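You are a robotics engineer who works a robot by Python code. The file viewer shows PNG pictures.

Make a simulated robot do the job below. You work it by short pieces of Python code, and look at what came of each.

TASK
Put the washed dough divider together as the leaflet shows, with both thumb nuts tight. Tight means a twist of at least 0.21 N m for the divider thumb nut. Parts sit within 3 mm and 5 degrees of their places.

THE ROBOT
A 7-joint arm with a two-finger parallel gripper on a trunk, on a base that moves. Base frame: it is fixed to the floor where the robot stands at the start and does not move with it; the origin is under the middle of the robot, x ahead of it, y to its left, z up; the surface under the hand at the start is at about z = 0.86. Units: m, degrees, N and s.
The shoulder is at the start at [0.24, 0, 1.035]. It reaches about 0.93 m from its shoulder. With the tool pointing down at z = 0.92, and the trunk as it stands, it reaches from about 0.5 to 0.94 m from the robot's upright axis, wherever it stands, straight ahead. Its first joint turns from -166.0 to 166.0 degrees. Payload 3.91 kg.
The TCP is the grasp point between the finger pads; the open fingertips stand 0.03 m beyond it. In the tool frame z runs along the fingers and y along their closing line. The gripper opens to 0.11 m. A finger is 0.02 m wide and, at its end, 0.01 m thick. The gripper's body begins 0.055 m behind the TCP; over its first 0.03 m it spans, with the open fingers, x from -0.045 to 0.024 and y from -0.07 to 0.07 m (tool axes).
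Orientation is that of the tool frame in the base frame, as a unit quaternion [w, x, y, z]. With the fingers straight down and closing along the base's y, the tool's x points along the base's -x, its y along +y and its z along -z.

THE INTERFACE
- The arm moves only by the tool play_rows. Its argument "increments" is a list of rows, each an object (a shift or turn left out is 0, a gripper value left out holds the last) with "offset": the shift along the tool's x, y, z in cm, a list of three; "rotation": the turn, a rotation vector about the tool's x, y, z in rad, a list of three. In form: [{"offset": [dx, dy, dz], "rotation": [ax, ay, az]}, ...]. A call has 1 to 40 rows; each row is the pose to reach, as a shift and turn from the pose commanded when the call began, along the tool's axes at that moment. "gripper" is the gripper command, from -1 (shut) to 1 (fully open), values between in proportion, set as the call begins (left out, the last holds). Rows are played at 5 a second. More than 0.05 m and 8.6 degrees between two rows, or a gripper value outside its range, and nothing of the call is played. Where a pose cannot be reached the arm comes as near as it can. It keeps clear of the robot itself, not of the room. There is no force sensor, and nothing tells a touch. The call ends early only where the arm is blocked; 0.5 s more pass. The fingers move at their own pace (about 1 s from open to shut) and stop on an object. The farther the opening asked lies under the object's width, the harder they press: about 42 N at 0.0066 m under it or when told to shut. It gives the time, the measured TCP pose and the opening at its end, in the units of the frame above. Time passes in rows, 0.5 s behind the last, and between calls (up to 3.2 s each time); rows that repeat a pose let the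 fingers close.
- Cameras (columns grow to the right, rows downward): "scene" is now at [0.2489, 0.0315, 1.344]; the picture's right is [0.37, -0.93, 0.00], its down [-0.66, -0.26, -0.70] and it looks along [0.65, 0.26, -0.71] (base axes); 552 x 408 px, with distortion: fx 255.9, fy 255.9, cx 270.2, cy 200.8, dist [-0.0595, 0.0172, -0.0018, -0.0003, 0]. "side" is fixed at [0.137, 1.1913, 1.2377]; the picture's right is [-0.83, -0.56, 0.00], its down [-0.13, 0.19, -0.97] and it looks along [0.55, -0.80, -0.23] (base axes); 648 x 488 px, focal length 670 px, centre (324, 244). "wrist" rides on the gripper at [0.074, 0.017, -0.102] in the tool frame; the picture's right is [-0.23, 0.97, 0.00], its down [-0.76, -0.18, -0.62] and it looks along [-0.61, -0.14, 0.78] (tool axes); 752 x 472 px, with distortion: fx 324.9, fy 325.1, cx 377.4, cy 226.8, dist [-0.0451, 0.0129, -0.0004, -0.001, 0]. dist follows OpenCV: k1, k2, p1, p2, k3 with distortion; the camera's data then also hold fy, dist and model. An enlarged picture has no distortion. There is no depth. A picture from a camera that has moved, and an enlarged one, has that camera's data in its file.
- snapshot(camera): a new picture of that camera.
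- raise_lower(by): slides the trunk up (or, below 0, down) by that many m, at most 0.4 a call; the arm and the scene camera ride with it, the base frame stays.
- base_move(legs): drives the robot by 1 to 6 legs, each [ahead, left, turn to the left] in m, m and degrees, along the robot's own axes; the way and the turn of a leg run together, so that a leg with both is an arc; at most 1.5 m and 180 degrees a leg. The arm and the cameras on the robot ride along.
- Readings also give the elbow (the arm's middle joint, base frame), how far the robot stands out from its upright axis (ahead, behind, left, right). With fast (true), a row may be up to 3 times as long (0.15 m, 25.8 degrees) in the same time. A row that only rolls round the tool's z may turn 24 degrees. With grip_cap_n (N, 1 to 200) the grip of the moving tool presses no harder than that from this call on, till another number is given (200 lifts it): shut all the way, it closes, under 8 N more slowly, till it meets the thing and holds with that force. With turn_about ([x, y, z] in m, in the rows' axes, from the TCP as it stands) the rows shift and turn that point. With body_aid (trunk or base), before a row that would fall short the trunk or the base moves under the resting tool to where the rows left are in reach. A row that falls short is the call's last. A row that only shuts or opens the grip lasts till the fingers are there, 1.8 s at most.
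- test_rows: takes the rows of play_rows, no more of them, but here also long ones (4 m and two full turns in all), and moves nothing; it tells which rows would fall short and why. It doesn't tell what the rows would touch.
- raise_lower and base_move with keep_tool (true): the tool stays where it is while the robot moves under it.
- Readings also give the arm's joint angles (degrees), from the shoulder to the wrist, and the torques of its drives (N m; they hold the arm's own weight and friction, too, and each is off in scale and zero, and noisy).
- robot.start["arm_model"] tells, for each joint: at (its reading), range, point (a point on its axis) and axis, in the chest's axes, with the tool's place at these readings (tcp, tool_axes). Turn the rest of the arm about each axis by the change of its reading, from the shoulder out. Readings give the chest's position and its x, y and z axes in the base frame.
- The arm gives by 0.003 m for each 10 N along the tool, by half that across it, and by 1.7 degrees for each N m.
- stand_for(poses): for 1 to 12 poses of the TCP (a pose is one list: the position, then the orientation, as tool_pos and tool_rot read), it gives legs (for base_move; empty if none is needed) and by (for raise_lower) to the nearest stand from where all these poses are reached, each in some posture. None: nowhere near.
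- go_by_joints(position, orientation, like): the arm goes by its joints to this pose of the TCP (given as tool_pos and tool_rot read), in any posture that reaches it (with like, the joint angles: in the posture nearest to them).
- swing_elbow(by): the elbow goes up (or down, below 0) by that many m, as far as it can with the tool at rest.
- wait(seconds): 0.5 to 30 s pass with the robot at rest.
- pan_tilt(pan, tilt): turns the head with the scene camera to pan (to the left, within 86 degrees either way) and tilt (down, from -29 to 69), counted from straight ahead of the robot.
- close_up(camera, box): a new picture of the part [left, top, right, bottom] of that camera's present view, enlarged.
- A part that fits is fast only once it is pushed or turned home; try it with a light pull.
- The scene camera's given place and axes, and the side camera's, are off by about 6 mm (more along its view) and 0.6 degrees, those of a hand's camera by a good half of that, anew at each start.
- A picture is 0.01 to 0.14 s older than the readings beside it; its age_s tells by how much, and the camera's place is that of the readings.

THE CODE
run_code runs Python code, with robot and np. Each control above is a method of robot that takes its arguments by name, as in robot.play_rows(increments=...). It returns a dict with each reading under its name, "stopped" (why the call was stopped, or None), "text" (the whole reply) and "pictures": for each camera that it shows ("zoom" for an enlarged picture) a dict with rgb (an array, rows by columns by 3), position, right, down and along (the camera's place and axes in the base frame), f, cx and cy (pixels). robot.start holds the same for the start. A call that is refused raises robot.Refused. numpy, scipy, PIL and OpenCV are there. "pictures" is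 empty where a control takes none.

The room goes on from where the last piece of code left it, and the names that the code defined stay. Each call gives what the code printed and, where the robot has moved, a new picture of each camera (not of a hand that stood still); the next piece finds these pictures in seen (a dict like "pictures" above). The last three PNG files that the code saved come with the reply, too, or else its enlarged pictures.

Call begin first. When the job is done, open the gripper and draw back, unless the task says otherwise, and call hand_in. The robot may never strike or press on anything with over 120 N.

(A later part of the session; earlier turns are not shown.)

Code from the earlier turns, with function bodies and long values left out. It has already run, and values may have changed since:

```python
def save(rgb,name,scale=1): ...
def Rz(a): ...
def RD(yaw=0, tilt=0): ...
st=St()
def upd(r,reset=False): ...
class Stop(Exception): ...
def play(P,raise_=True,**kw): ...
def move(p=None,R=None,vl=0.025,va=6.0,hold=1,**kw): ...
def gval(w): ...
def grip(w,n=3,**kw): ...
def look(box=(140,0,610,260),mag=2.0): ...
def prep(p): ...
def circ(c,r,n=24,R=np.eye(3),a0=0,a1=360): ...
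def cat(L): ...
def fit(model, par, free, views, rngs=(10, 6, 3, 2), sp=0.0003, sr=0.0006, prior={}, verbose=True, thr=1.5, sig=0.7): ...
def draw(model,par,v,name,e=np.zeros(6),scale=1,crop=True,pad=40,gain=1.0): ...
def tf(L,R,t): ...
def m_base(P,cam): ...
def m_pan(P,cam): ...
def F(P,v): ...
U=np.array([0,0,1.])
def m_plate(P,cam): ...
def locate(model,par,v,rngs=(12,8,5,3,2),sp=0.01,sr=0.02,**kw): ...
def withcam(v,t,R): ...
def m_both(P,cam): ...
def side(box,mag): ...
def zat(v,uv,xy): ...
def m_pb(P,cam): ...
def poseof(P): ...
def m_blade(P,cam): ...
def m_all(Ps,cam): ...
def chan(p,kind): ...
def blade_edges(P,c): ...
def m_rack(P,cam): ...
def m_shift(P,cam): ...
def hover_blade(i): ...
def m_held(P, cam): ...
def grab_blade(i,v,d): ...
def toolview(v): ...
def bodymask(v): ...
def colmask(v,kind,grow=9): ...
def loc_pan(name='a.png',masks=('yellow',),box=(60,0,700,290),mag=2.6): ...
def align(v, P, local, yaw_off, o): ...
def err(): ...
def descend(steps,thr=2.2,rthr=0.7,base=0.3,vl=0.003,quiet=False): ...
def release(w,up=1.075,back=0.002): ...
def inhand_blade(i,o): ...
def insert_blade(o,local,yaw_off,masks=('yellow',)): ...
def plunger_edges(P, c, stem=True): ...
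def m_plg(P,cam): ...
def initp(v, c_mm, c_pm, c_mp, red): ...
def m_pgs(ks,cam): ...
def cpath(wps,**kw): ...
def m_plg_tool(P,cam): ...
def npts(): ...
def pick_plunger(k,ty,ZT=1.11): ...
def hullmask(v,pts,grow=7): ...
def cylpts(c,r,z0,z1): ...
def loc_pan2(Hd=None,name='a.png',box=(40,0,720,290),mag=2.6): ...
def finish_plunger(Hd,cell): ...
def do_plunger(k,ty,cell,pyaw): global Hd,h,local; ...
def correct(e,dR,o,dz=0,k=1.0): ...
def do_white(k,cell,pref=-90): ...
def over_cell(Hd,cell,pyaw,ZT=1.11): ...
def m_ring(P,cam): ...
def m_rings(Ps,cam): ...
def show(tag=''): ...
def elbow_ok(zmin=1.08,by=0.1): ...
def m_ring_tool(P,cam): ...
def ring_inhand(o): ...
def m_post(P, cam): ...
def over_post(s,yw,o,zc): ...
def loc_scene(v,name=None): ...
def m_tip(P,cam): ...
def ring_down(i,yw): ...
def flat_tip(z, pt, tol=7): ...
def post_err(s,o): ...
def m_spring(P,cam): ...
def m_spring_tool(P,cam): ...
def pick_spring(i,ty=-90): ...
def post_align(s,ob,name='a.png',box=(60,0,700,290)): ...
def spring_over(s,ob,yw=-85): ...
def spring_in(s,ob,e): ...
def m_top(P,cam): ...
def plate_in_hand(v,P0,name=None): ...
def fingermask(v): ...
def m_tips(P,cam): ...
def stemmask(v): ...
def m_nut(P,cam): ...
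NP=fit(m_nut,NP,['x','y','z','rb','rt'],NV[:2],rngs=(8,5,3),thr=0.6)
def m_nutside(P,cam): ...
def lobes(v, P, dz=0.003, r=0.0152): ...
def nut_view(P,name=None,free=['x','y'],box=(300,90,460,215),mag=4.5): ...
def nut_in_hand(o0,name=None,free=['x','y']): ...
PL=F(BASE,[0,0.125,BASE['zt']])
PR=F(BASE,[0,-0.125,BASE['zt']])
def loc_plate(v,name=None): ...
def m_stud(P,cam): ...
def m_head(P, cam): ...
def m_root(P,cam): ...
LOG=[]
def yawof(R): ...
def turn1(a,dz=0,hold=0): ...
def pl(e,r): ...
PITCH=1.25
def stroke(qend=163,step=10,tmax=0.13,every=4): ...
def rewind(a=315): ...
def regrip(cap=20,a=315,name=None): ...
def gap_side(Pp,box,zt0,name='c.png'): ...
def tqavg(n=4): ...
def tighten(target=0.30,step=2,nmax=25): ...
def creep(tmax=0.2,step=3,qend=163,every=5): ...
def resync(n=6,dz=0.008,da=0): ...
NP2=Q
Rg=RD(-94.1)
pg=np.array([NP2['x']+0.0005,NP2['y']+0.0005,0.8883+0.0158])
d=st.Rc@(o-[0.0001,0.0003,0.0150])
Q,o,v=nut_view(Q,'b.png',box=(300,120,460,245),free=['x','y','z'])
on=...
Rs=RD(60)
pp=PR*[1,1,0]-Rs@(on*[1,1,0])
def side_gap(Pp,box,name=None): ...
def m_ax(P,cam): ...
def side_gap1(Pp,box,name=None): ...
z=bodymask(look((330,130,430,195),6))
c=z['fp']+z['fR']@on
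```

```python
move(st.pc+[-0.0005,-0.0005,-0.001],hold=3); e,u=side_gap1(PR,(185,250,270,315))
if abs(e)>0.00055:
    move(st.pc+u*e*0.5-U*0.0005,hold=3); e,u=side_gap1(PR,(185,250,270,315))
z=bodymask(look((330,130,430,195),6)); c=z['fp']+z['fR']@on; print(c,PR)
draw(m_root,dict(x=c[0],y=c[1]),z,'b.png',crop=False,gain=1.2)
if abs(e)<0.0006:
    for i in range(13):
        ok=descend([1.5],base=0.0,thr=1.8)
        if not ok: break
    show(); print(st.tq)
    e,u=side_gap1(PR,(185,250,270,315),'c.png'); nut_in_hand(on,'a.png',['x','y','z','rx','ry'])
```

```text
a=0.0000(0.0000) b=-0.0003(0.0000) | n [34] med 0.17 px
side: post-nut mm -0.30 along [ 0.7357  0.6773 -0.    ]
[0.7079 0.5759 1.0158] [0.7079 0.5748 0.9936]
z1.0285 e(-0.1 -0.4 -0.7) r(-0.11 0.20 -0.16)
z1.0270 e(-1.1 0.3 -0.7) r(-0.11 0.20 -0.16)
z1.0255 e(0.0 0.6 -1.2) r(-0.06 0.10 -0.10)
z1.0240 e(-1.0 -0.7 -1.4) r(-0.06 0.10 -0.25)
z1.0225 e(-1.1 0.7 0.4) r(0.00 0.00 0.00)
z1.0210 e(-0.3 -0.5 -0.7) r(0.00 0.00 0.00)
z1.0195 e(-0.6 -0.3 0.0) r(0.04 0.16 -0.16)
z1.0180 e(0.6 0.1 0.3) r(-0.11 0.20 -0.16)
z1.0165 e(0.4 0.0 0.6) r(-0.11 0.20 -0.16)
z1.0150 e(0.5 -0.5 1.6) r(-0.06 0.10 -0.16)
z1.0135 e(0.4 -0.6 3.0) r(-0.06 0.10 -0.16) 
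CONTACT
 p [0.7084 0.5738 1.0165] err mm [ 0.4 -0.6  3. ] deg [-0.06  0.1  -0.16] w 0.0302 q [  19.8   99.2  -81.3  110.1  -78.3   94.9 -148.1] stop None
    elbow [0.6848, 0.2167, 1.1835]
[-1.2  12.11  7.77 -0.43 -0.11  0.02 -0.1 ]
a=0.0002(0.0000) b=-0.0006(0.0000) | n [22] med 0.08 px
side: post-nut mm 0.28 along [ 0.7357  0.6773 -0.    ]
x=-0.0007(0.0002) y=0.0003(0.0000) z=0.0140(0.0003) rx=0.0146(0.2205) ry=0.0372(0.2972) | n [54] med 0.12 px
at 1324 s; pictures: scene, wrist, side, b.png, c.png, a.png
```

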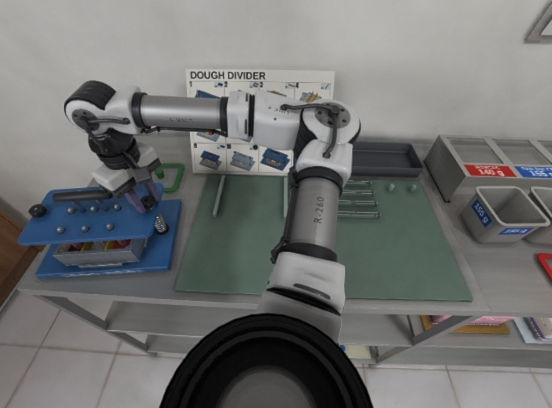

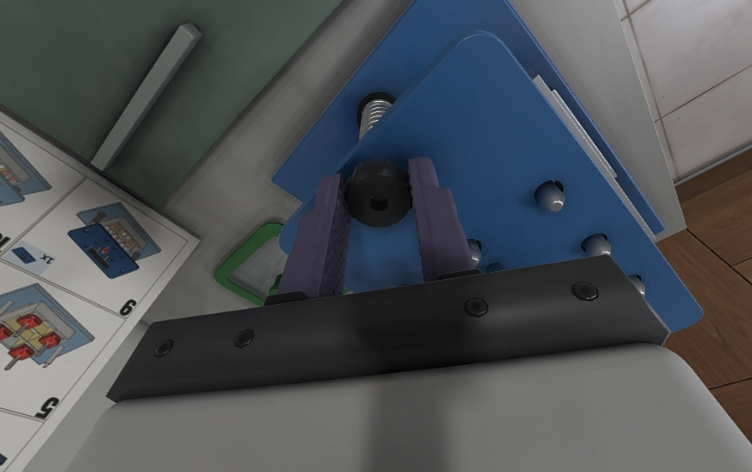

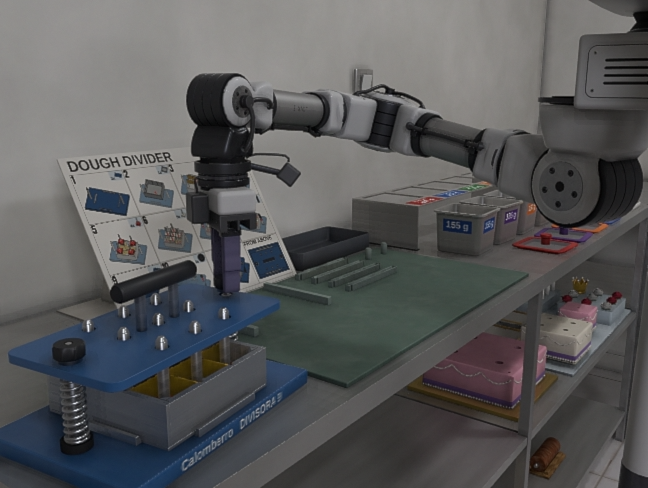

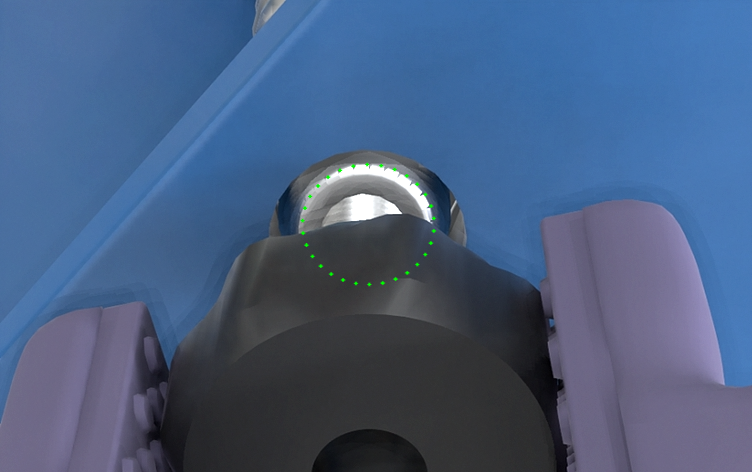

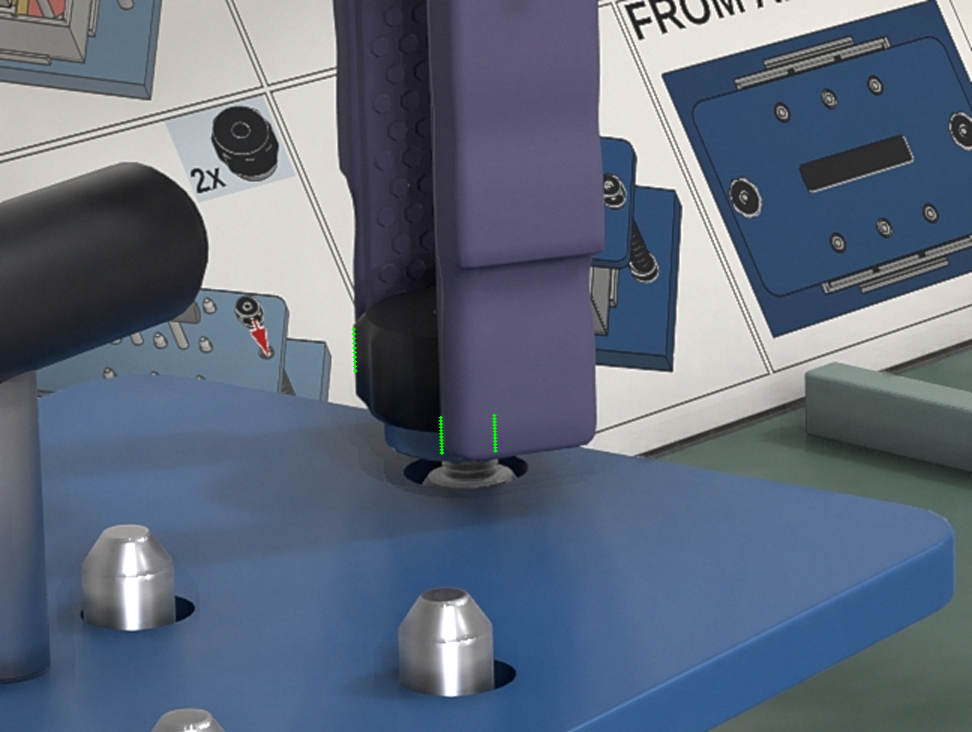

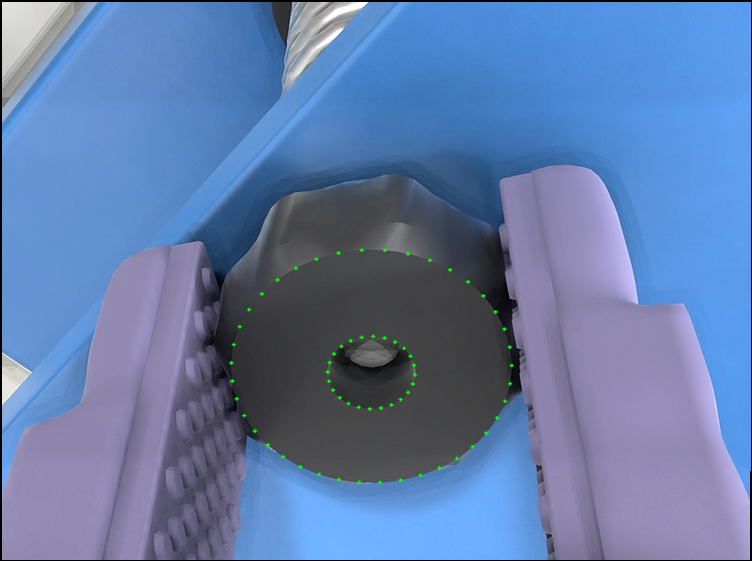

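```python
OFF=np.array([-0.0008,0,0])
def turn1(a,dz=0,hold=0):
    c=st.pc+st.Rc@OFF; n=max(1,int(np.ceil(abs(a)/8))); P=[]
    for k in range(1,n+1):
        R=Rz(-a*k/n)@st.Rc; P.append((c-U*dz*0.001*k/n-R@OFF,R))
    P+=[P[-1]]*hold
    play(P); e,r=err(); LOG.append((st.q[6],st.pc[2],st.p[2],*e,*r,st.tq[6],st.w))
    return e,r
move(st.pc+U*0.001,hold=1); qs=st.q[6]; TOT=0
ok=stroke(every=4); TOT+=st.q[6]-qs
if ok:
    z0=st.p[2]; zc=st.pc[2]; move(st.pc+U*0.004,vl=0.002,hold=2); print('pull'); pl(*err())
    move(st.pc-U*0.0025,vl=0.002,hold=1); pl(*err())
G=gap_side(PR,(185,255,270,315),0.9975)
```

```text
q7 -108.7 zc 1.0144 z 1.0164 e(0.4 -0.5 2.0) r(-0.13 0.09 -0.19) t7 -0.03 w 0.0302
q7 -69.6 zc 1.0142 z 1.0148 e(-1.5 0.0 0.6) r(0.00 0.00 -0.15) t7 0.00 w 0.0302
q7 -30.3 zc 1.0141 z 1.0148 e(0.3 -1.0 0.7) r(0.26 -0.02 -0.00) t7 -0.08 w 0.0302
q7 9.6 zc 1.0139 z 1.0141 e(-1.4 0.2 0.2) r(0.07 -0.09 -0.30) t7 0.02 w 0.0302
q7 49.1 zc 1.0138 z 1.0151 e(-0.5 0.1 1.3) r(0.11 0.04 -0.27) t7 -0.08 w 0.0302
q7 89.3 zc 1.0137 z 1.0135 e(-0.1 -0.7 -0.2) r(0.11 0.00 -0.00) t7 -0.02 w 0.0302
q7 129.2 zc 1.0135 z 1.0140 e(-0.1 -1.7 0.5) r(0.11 -0.04 -0.13) t7 -0.02 w 0.0302
q7 162.7 zc 1.0134 z 1.0137 e(0.2 -0.5 0.3) r(0.07 0.09 -0.11) t7 -0.02 w 0.0302
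q7 162.7 zc 1.0134 z 1.0137 e(0.2 -0.5 0.3) r(0.07 0.09 -0.11) t7 -0.02 w 0.0302
mean t7 -0.039 sd 0.030
pull
q7 163.8 zc 1.0174 z 1.0138 e(0.3 -0.4 -3.6) r(0.07 0.09 0.05) t7 -0.10 w 0.0302
q7 163.8 zc 1.0149 z 1.0138 e(0.3 -0.4 -1.1) r(0.07 0.09 0.05) t7 -0.07 w 0.0302
zt=0.9983(0.0000) h=0.0188(0.0001) | n [68] med 0.24 px
at 1350 s; pictures: scene, wrist, side, c.png
```

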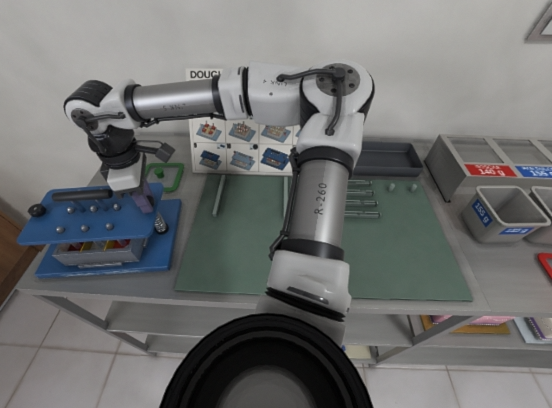

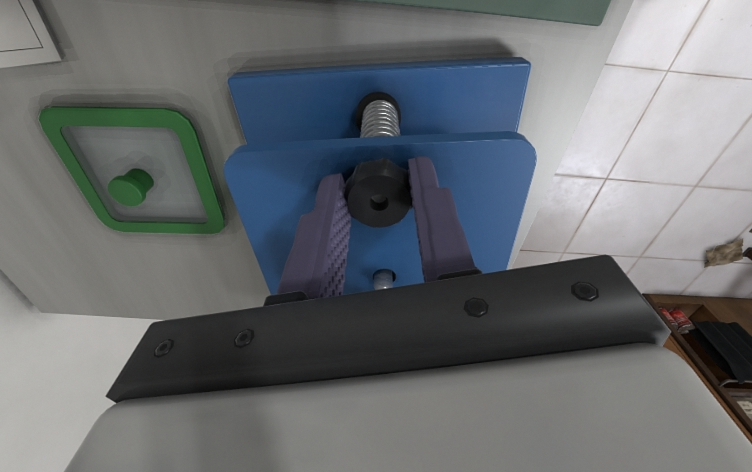

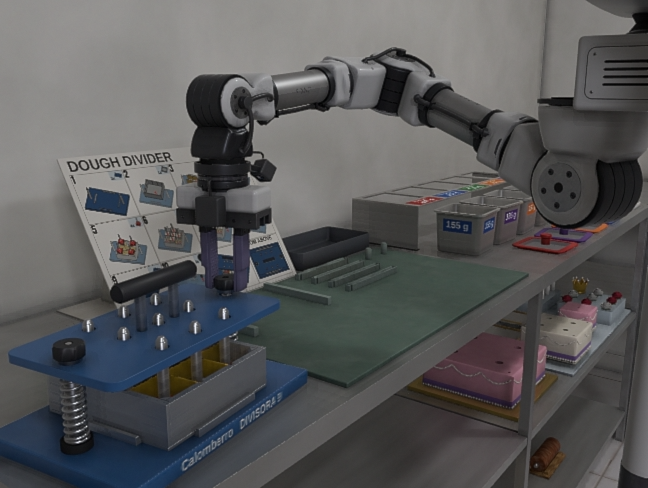

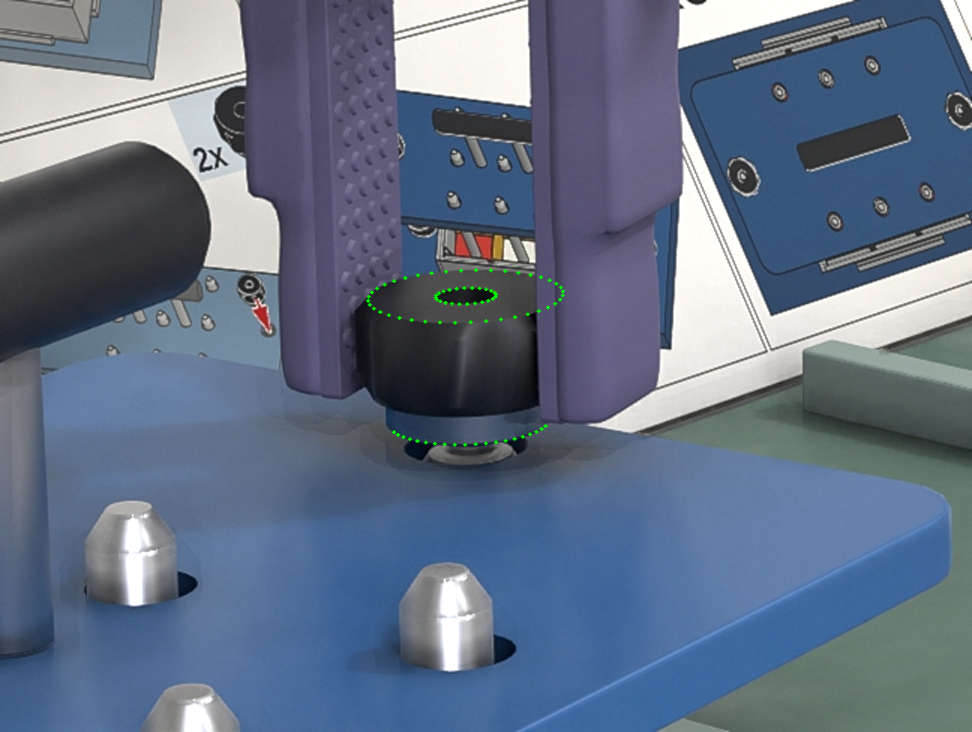

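```python
def regrip2(cap=20,a=315,zt=0.0148):
    global OFF
    rewind(a)
    o,P=nut_in_hand([0,0.0003,0.015],None,['x','y','z']); print('  nut in tool',o*1000)
    if np.hypot(o[0],o[1]-0.0003)>0.0025 or npts()<35: raise Stop('nut off centre')
    d=o-[0.0001,0.0003,zt]
    if np.hypot(d[0],d[1])>0.0006 or abs(d[2])>0.001:
        move(st.pc+st.Rc@d*0.7,hold=3); o,P=nut_in_hand(o-d*0.7,None,['x','y','z']); print('  nut in tool',o*1000)
    OFF=np.array([o[0]-0.0001,0,0])
    grip(0.035,n=2,grip_cap_n=cap); grip(0.0,n=6); pl(*err())
for k in range(2):
    regrip2(); qs=st.q[6]; ok=stroke(every=10); TOT+=st.q[6]-qs
    G=gap_side(PR,(185,255,270,315),G['zt']-0.0011); print('total',TOT)
    if not ok: break
```

```text
x=-0.0004(0.0001) y=0.0005(0.0000) z=0.0159(0.0001) | n [63] med 0.14 px
  nut in tool [-0.4489  0.4761 15.9062]
x=0.0004(0.0001) y=0.0000(0.0000) z=0.0149(0.0001) | n [64] med 0.14 px
  nut in tool [ 0.4304  0.0084 14.8539]
q7 -147.1 zc 1.0141 z 1.0152 e(-1.3 1.4 1.1) r(-0.16 0.04 -0.06) t7 -0.12 w 0.0298
q7 -49.5 zc 1.0138 z 1.0142 e(-1.0 -0.3 0.4) r(0.04 0.11 0.11) t7 -0.05 w 0.0298
q7 50.1 zc 1.0134 z 1.0139 e(-0.9 -0.3 0.5) r(0.25 -0.03 -0.28) t7 -0.03 w 0.0298
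q7 149.2 zc 1.0131 z 1.0150 e(-1.3 0.3 1.9) r(0.26 -0.02 -0.00) t7 -0.01 w 0.0298
q7 163.0 zc 1.0130 z 1.0149 e(-1.2 0.3 1.9) r(0.25 -0.05 -0.27) t7 -0.01 w 0.0298
mean t7 -0.032 sd 0.032
zt=0.9972(0.0000) h=0.0189(0.0001) | n [66] med 0.27 px
total 620.9
x=-0.0001(0.0001) y=0.0002(0.0000) z=0.0161(0.0001) | n [59] med 0.19 px
  nut in tool [-0.0559  0.2298 16.14  ]
x=-0.0000(0.0001) y=0.0003(0.0000) z=0.0151(0.0001) | n [62] med 0.16 px
  nut in tool [-0.0385  0.2553 15.0605]
q7 -148.2 zc 1.0121 z 1.0150 e(-0.7 -0.1 2.9) r(-0.12 0.20 -0.03) t7 -0.10 w 0.0300
q7 -49.3 zc 1.0118 z 1.0147 e(-0.8 -0.1 2.9) r(0.11 -0.04 -0.21) t7 -0.03 w 0.0300
q7 48.4 zc 1.0114 z 1.0137 e(0.3 -0.3 2.3) r(0.11 0.04 -0.20) t7 -0.09 w 0.0300
q7 148.1 zc 1.0111 z 1.0133 e(0.1 -0.4 2.2) r(0.16 0.04 -0.13) t7 0.02 w 0.0300
q7 163.0 zc 1.0110 z 1.0133 e(0.2 -0.4 2.3) r(0.25 -0.05 -0.19) t7 -0.08 w 0.0300
mean t7 -0.039 sd 0.048
zt=0.9961(0.0000) h=0.0190(0.0001) | n [66] med 0.23 px
total 932.0999999999999
at 1417 s; pictures: scene, wrist, side, c.png
```

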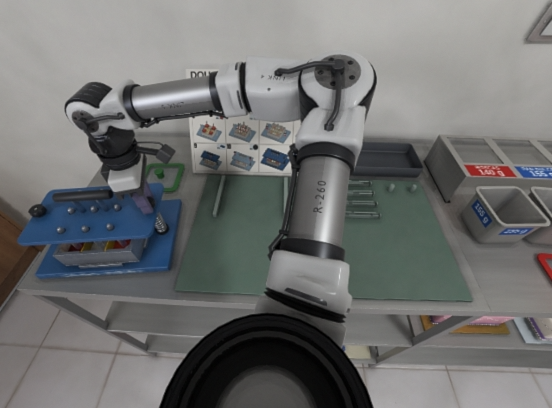

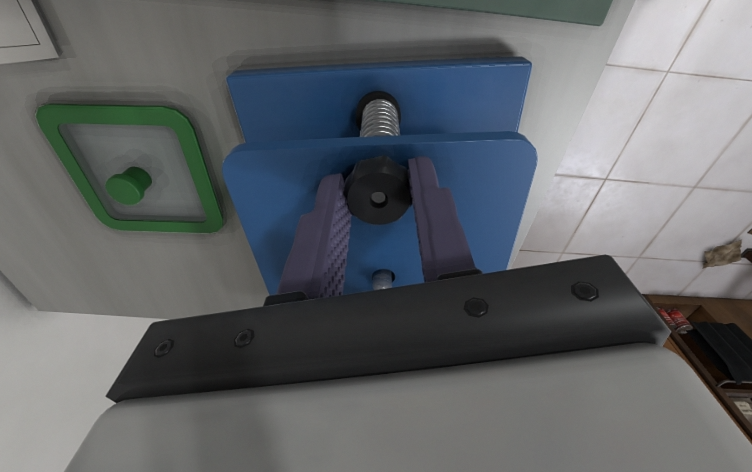

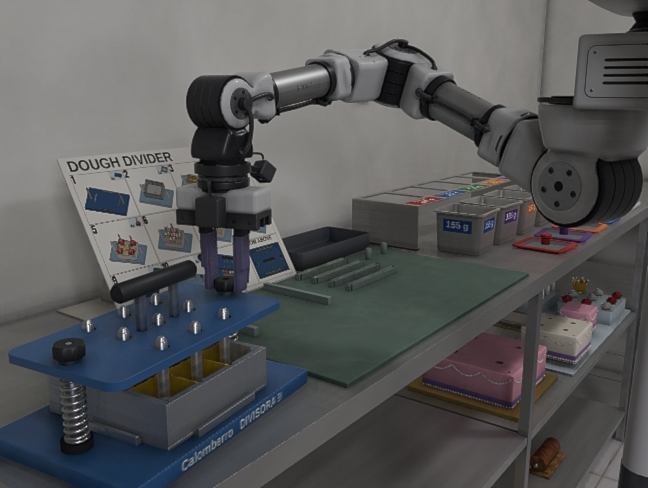

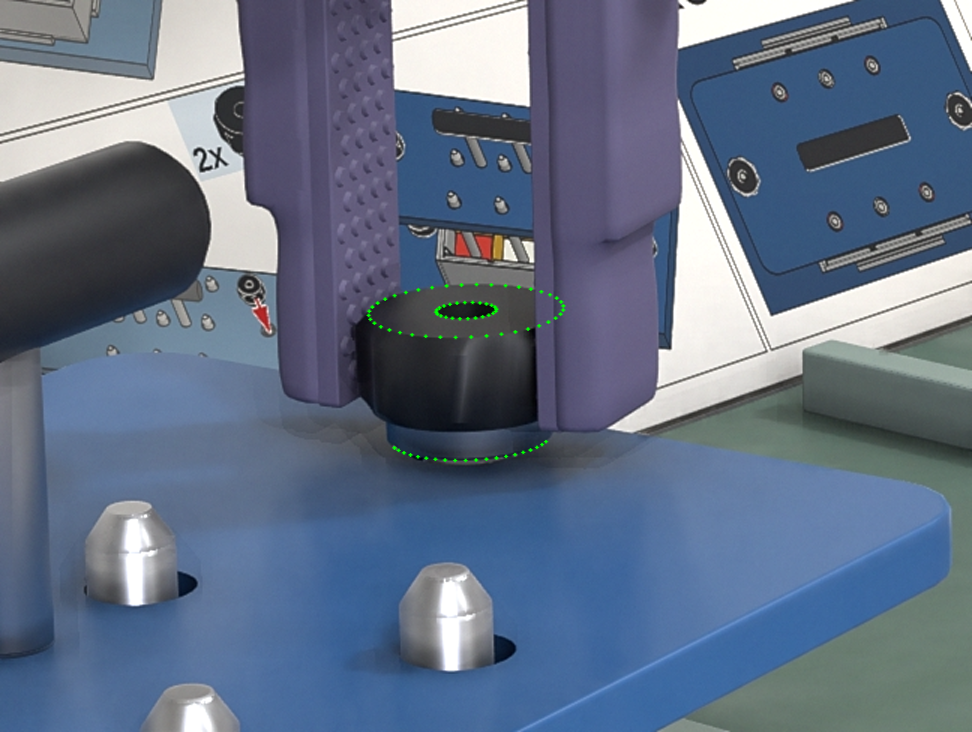

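```python
upd(robot.wait(seconds=0.5)); show(); print('total',TOT,G)
if abs(TOT-932.1)<1 and st.q[6]>160:
    regrip2(cap=20); qs=st.q[6]; ok=stroke(step=6,every=10); TOT+=st.q[6]-qs
    G=gap_side(PR,(185,255,270,315),G['zt']-0.0011); print('total',TOT)
```

```text
p [0.7088 0.5744 1.0133] err mm [ 0.2 -0.4  2.3] deg [ 0.25 -0.05 -0.19] w 0.03 q [ 20.9 112.5 -90.6 110.4 -69.   81.6 163. ] stop None
    elbow [0.6627, 0.2173, 1.2566]
total 932.0999999999999 {'zt': 0.996123100714469, 'h': 0.018963416882874472, 'r': 0.0115}
x=-0.0001(0.0001) y=0.0002(0.0000) z=0.0166(0.0001) | n [61] med 0.15 px
  nut in tool [-0.0723  0.1732 16.6246]
x=0.0005(0.0001) y=0.0010(0.0000) z=0.0151(0.0001) | n [61] med 0.17 px
  nut in tool [ 0.45    0.9756 15.0775]
q7 -147.7 zc 1.0097 z 1.0134 e(-0.3 0.6 3.7) r(0.04 0.16 -0.14) t7 -0.10 w 0.0301
q7 -88.3 zc 1.0095 z 1.0132 e(-0.4 0.8 3.7) r(0.11 0.00 -0.30) t7 -0.07 w 0.0297
q7 -29.7 zc 1.0093 z 1.0128 e(-1.0 0.4 3.5) r(-0.10 0.06 0.11) t7 0.01 w 0.0297
q7 28.9 zc 1.0091 z 1.0126 e(-0.8 0.4 3.5) r(0.06 -0.10 -0.14) t7 -0.05 w 0.0297
q7 88.8 zc 1.0089 z 1.0124 e(-0.7 0.3 3.5) r(-0.00 0.23 -0.19) t7 -0.10 w 0.0297
q7 148.4 zc 1.0087 z 1.0119 e(-0.3 0.2 3.2) r(0.16 0.04 0.11) t7 -0.01 w 0.0297
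q7 163.0 zc 1.0086 z 1.0119 e(-0.3 0.1 3.3) r(0.07 0.09 0.01) t7 -0.02 w 0.0297
mean t7 -0.049 sd 0.036
zt=0.9950(0.0000) h=0.0187(0.0001) | n [66] med 0.34 px
total 1242.8
at 1457 s; pictures: scene, wrist, side, c.png
```

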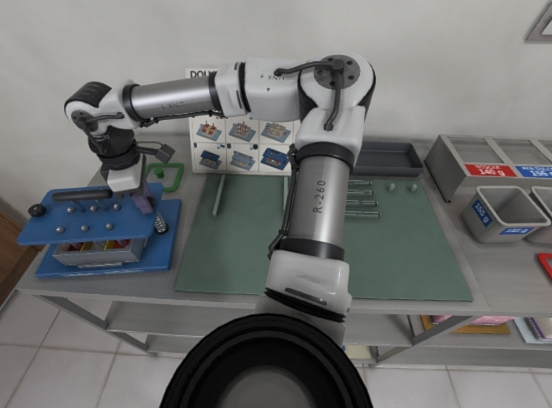

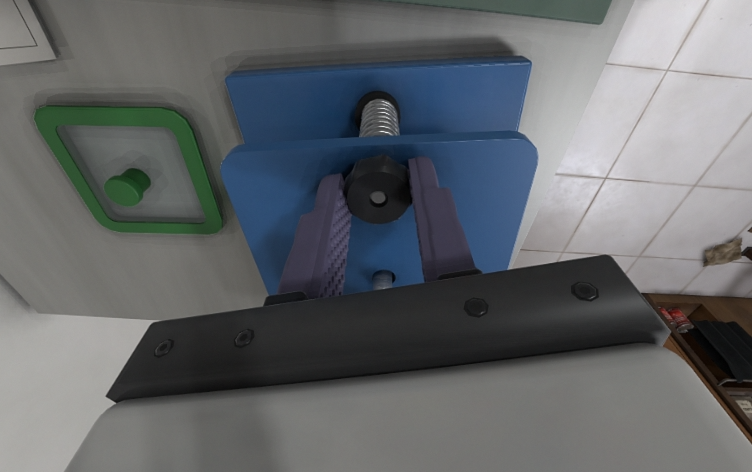

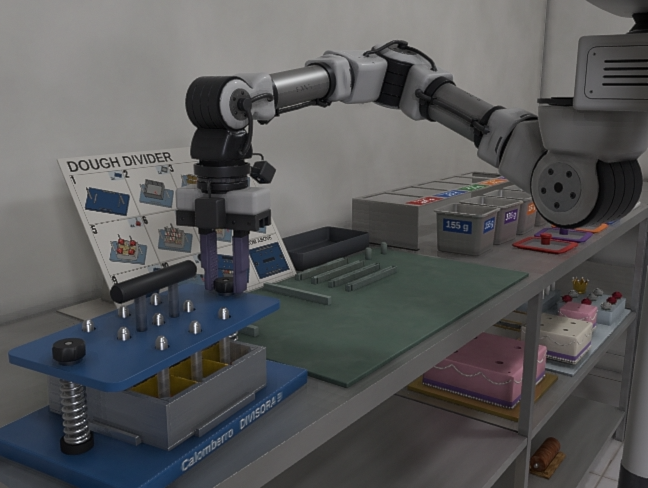

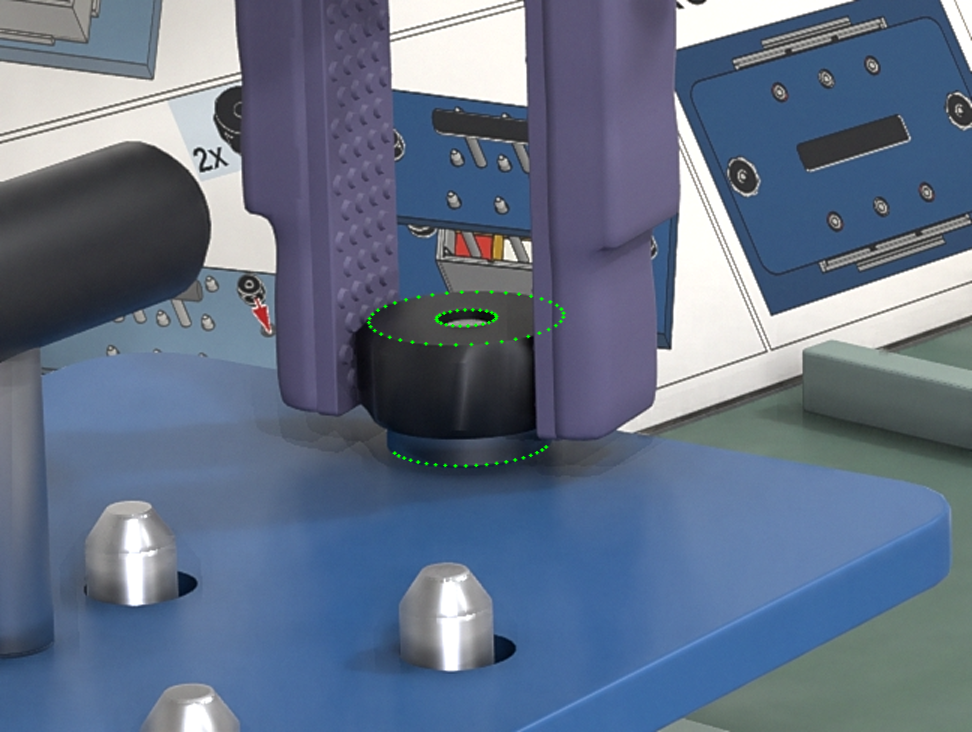

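```python
regrip2(cap=35,zt=0.0158); qs=st.q[6]; vA=look((300,120,460,245),4.5)
T=[];Wt=[];k=0
while st.q[6]<162:
    e,r=turn1(4,dz=4/360*PITCH); T.append(st.tq[6]); Wt.append(r[2]); k+=1
    if k%4==0: print('q7 %.0f t7 mean %.3f twist %.2f w %.4f e(%.1f %.1f %.1f)'%(st.q[6],np.mean(T[-4:]),np.mean(Wt[-4:]),st.w,*e))
    if np.mean(T[-2:])>0.39 or T[-1]>0.47 or np.abs(r[:2]).max()>0.8: break
TOT+=st.q[6]-qs; pl(e,r); print(np.round(T[-8:],2),np.round(Wt[-8:],2),'total',TOT)
vB=look((300,120,460,245),4.5); save(np.clip(np.hstack([vA['rgb'],vB['rgb']])*1.6,0,255).astype(np.uint8),'a.png')
G=gap_side(PR,(185,255,270,315),G['zt']-0.0009)
```

```text
x=-0.0002(0.0001) y=0.0006(0.0000) z=0.0158(0.0001) | n [61] med 0.12 px
  nut in tool [-0.1868  0.6066 15.844 ]
q7 -147.4 zc 1.0086 z 1.0130 e(-0.7 0.0 4.4) r(0.00 0.00 -0.10) t7 -0.08 w 0.0299
q7 -131 t7 mean -0.058 twist -0.19 w 0.0299 e(-0.7 0.1 4.3)
q7 -116 t7 mean -0.055 twist -0.09 w 0.0299 e(-0.8 0.1 4.4)
q7 -100 t7 mean -0.045 twist -0.16 w 0.0299 e(-0.8 0.1 4.3)
q7 -84 t7 mean -0.040 twist -0.15 w 0.0299 e(-0.8 0.1 4.4)
q7 -68 t7 mean -0.045 twist -0.22 w 0.0299 e(-0.5 -1.5 4.4)
q7 -53 t7 mean -0.005 twist -0.08 w 0.0299 e(-0.4 -1.5 4.5)
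q7 -37 t7 mean -0.012 twist -0.01 w 0.0299 e(-0.4 -1.6 4.5)
q7 -22 t7 mean 0.003 twist -0.01 w 0.0299 e(-0.3 -1.5 4.5)
q7 -6 t7 mean 0.018 twist 0.07 w 0.0299 e(-0.3 -1.5 4.5)
q7 10 t7 mean 0.038 twist 0.09 w 0.0299 e(-0.3 -1.5 4.5)
q7 25 t7 mean 0.118 twist 0.26 w 0.0299 e(-2.0 -1.1 5.4)
q7 41 t7 mean 0.088 twist 0.25 w 0.0299 e(-2.0 -1.1 5.4)
q7 56 t7 mean 0.162 twist 0.32 w 0.0299 e(-2.0 -1.2 5.5)
q7 73 t7 mean 0.180 twist 0.11 w 0.0299 e(-1.9 -1.2 5.5)
q7 88 t7 mean 0.210 twist 0.41 w 0.0299 e(-1.9 -1.2 5.5)
q7 105 t7 mean 0.212 twist 0.28 w 0.0294 e(-0.4 0.2 5.0)
q7 120 t7 mean 0.128 twist 0.28 w 0.0281 e(-0.9 -0.2 5.2)
q7 132.5 zc 1.0076 z 1.0128 e(-1.0 -0.1 5.2) r(0.26 0.02 0.47) t7 0.39 w 0.0280
[0.12 0.09 0.05 0.17 0.2  0.38 0.4  0.39] [0.03 0.32 0.25 0.24 0.32 0.37 0.38 0.47] total 1522.6999999999998
zt=0.9943(0.0000) h=0.0187(0.0001) | n [74] med 0.32 px
at 1507 s; pictures: scene, wrist, side, a.png, c.png
```

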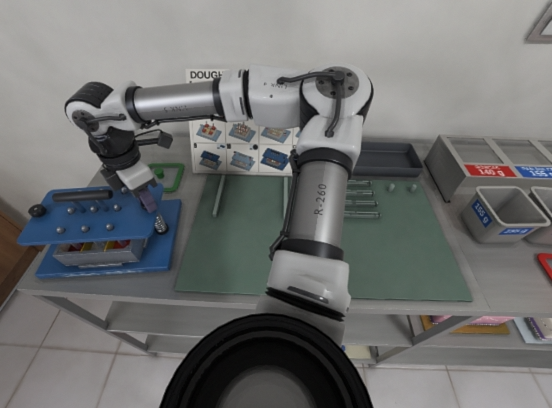

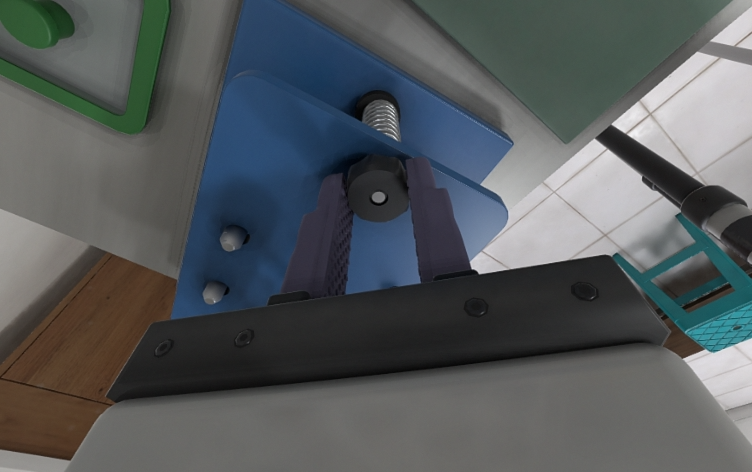

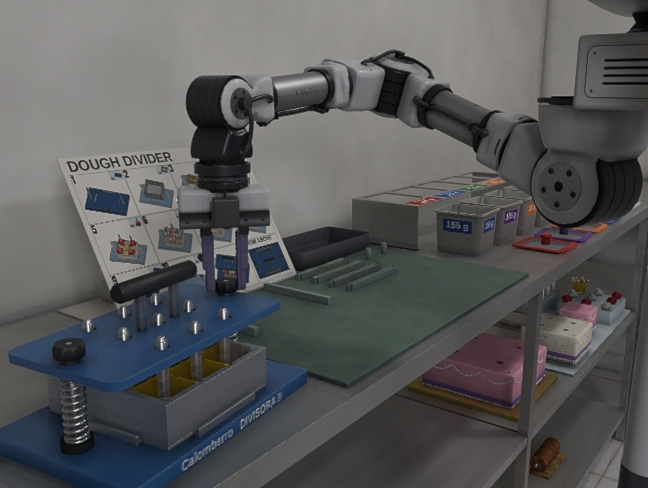

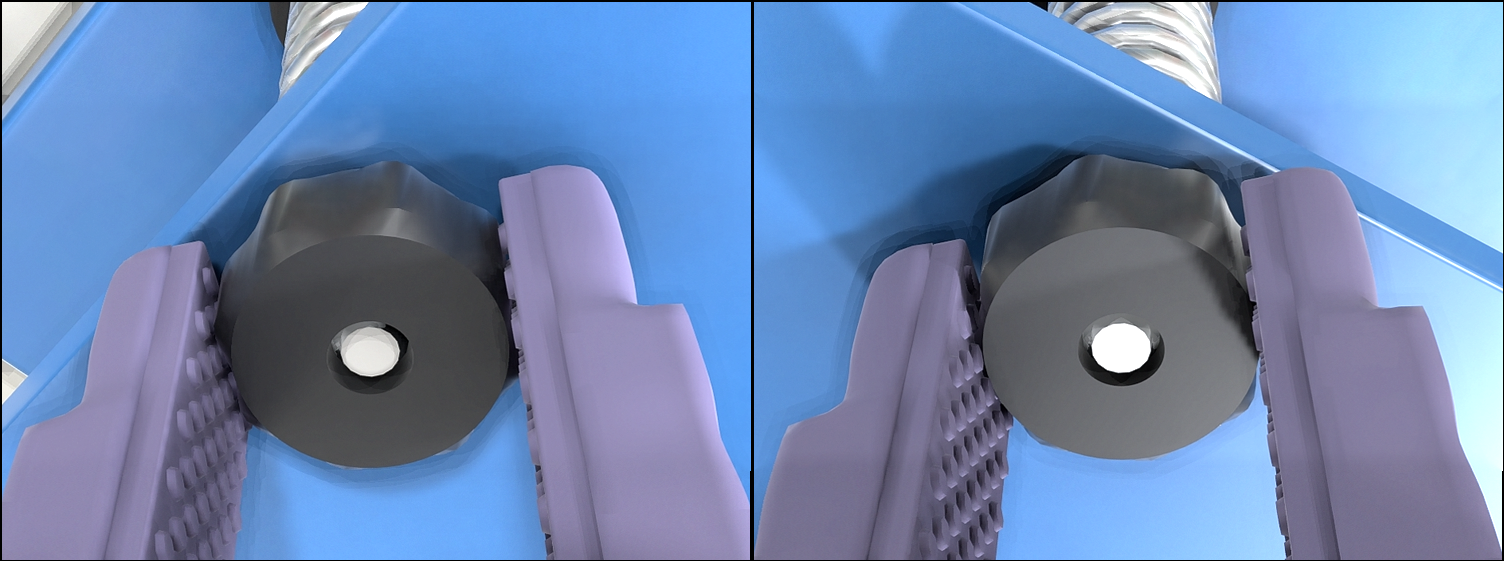

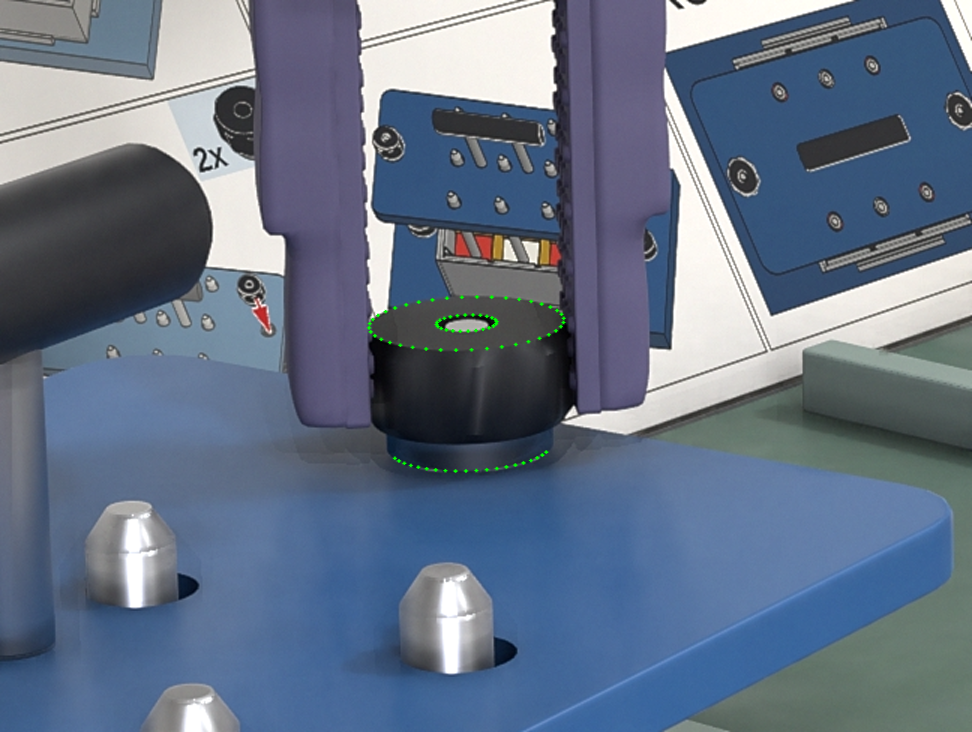

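```python
sA=side((0,330,320,488),2.0)
grip(0.0,n=3,grip_cap_n=200); qs=st.q[6]
T=[];Wt=[]
while st.q[6]<162:
    e,r=turn1(3); T.append(st.tq[6]); Wt.append(r[2]); pl(e,r)
    if np.mean(T[-2:])>0.55 or T[-1]>0.62 or np.abs(r[:2]).max()>0.8: break
TOT+=st.q[6]-qs; print('total',TOT)
vC=look((300,120,460,245),4.5); save(np.clip(np.hstack([vB['rgb'],vC['rgb']])*1.6,0,255).astype(np.uint8),'a.png')
G=gap_side(PR,(185,255,270,315),G['zt'])
sB=side((0,330,320,488),2.0); save(np.clip(np.abs(sA['rgb'].astype(int)-sB['rgb'])*4,0,255).astype(np.uint8),'b.png')
```

```text
q7 135.2 zc 1.0076 z 1.0128 e(-1.0 -0.1 5.2) r(0.20 0.16 0.64) t7 0.37 w 0.0279
q7 138.0 zc 1.0076 z 1.0128 e(-1.0 -0.0 5.2) r(0.10 -0.05 0.77) t7 0.36 w 0.0279
q7 141.1 zc 1.0076 z 1.0128 e(-1.0 -0.0 5.2) r(0.20 0.15 0.54) t7 0.18 w 0.0279
q7 143.9 zc 1.0076 z 1.0128 e(-1.0 0.0 5.2) r(0.21 0.15 0.62) t7 0.32 w 0.0279
q7 146.8 zc 1.0076 z 1.0128 e(-1.0 0.0 5.2) r(0.10 -0.06 0.59) t7 0.31 w 0.0279
q7 149.3 zc 1.0076 z 1.0128 e(-1.0 0.0 5.2) r(0.20 -0.12 1.07) t7 0.41 w 0.0279
q7 152.4 zc 1.0076 z 1.0128 e(-1.0 0.0 5.2) r(0.10 -0.06 0.63) t7 0.42 w 0.0279
q7 155.2 zc 1.0076 z 1.0128 e(-1.0 0.0 5.2) r(0.10 -0.06 0.74) t7 0.38 w 0.0279
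q7 158.1 zc 1.0076 z 1.0128 e(-0.9 0.0 5.2) r(0.09 -0.07 1.01) t7 0.52 w 0.0279
q7 161.1 zc 1.0076 z 1.0128 e(-0.9 0.0 5.2) r(0.25 -0.05 0.89) t7 0.46 w 0.0279
q7 164.0 zc 1.0076 z 1.0128 e(-0.9 0.0 5.2) r(0.16 0.02 0.71) t7 0.56 w 0.0279
total 1553.8999999999999
zt=0.9942(0.0000) h=0.0188(0.0001) | n [63] med 0.27 px
at 1514 s; pictures: scene, wrist, side, a.png, c.png, b.png
```

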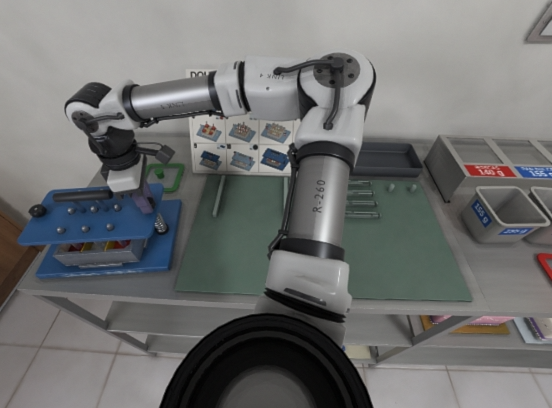

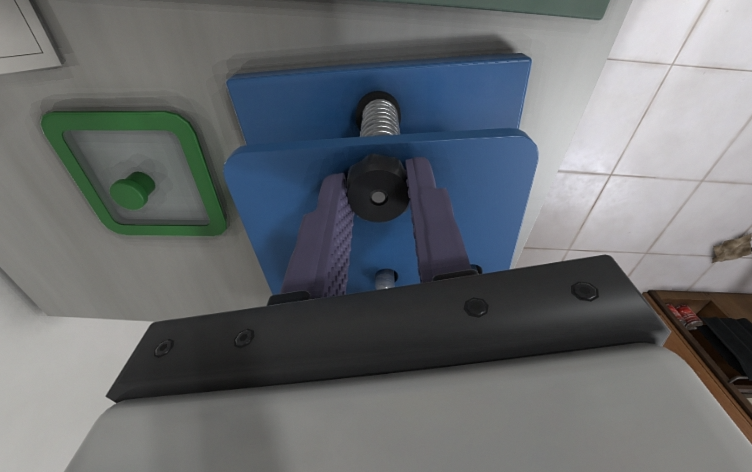

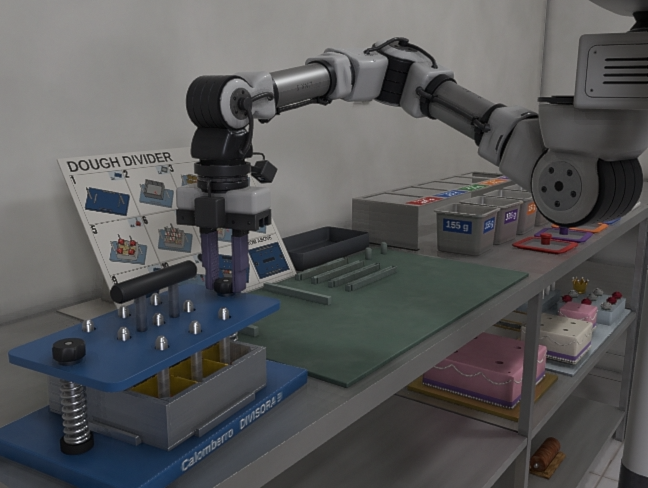

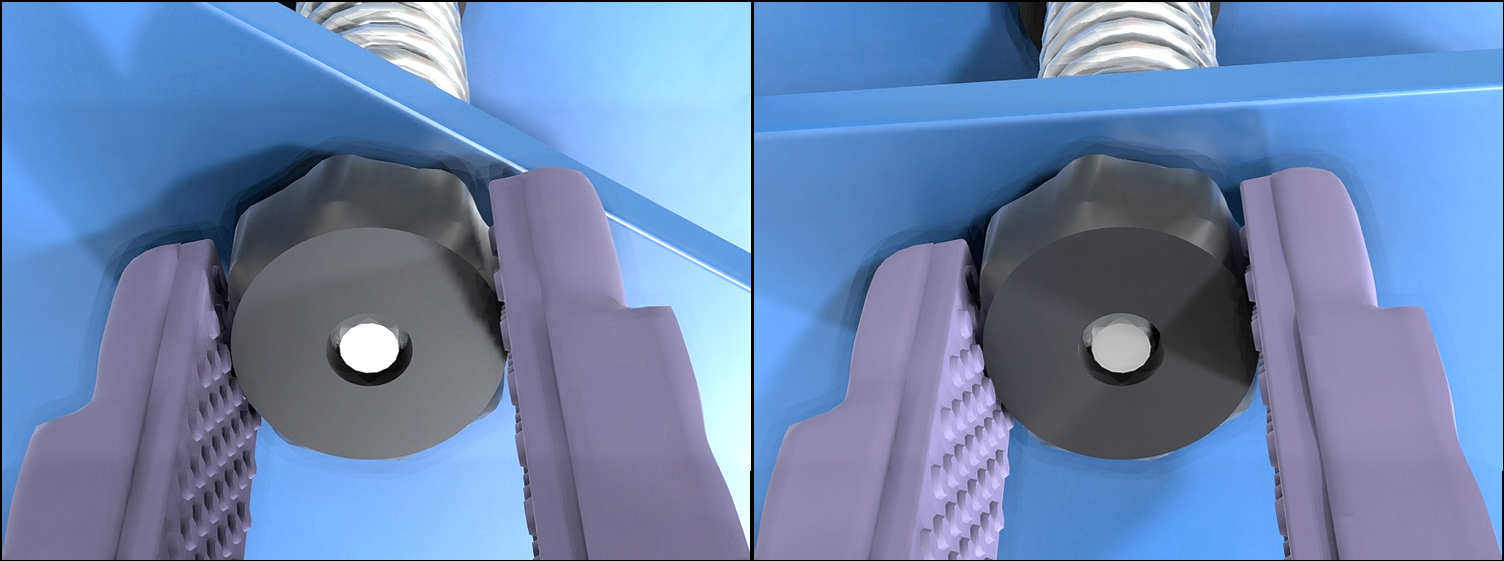

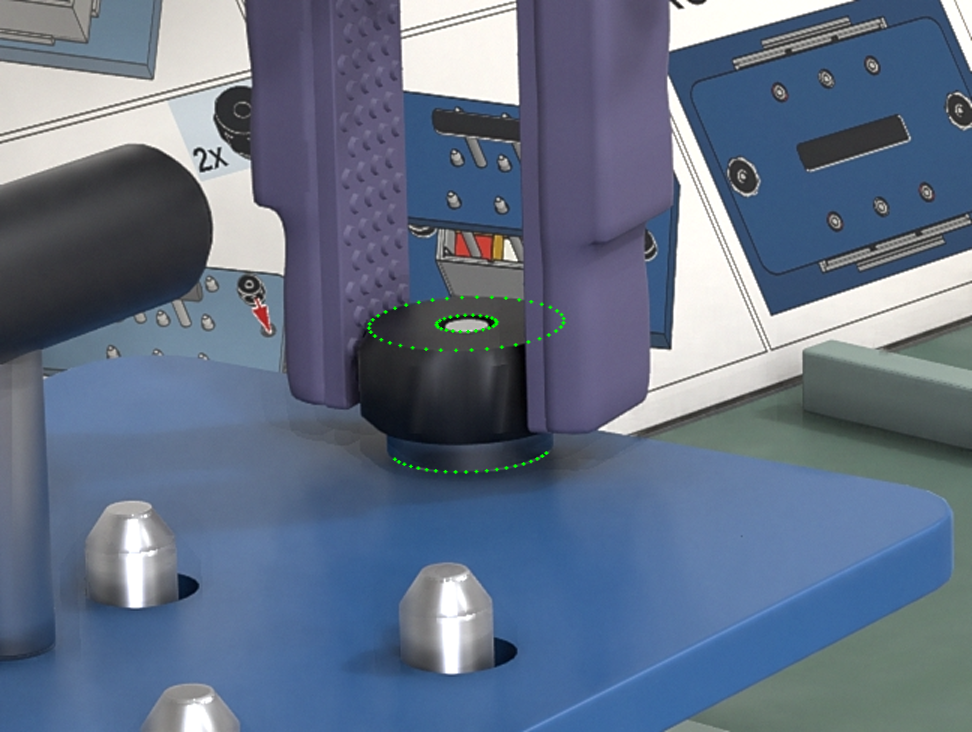

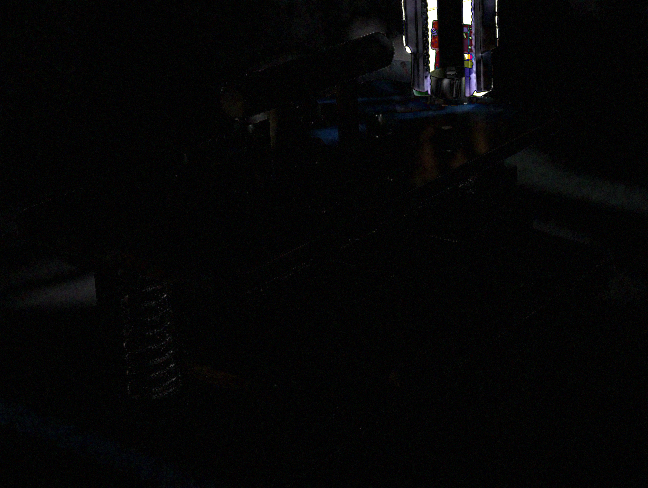

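```python
grip(0.048,n=5); move(st.pc+U*0.03,vl=0.008,hold=0)
def resync_p(n=8,dz=0.008,da=12):
    E=[]
    for i in range(n):
        move(st.pc+U*dz,Rz(da)@st.Rc,hold=2); E.append(err()[0])
    e=np.mean(E,0)/1000; print('bias',e*1000); st.pc=st.pc+e
resync_p(); show()
Rl=RD(-61.2); pl_=np.array([0.6856,0.8240,1.0])
cpath([(pl_*[1,1,0]+U*1.11,Rl)]); elbow_ok(1.15); move(pl_*[1,1,0]+U*1.035,vl=0.012,hold=3); show()
Q,o,v=nut_view(dict(NP,x=PL[0],y=PL[1],z=0.9950),'a.png',box=(300,95,460,220),free=['x','y','z'])
```

```text
bias [-0.1598 -0.3785  5.1503]
 p [0.7084 0.5751 1.1081] err mm [-0.1  0.6  1.3] deg [-0.04  0.23  0.01] w 0.0477 q [ 18.3 104.9 -72.7 103.9 -70.7 102.5  71.2] stop None
    elbow [0.6785, 0.2278, 1.2216]
 p [0.6872 0.8242 1.0368] err mm [1.6 0.2 1.8] deg [-0.2   0.12 -0.14] w 0.0477 q [-22.5  99.3 -84.1  66.4 -83.6  99.3 -28.5] stop None
    elbow [0.6525, 0.4717, 1.1785]
x=0.6867(0.0000) y=0.8236(0.0001) z=0.9965(0.0001) | n [62] med 0.10 px
nut top in tool mm [-0.5647 -0.0886 38.9416]
at 1536 s; pictures: scene, wrist, side, a.png
```

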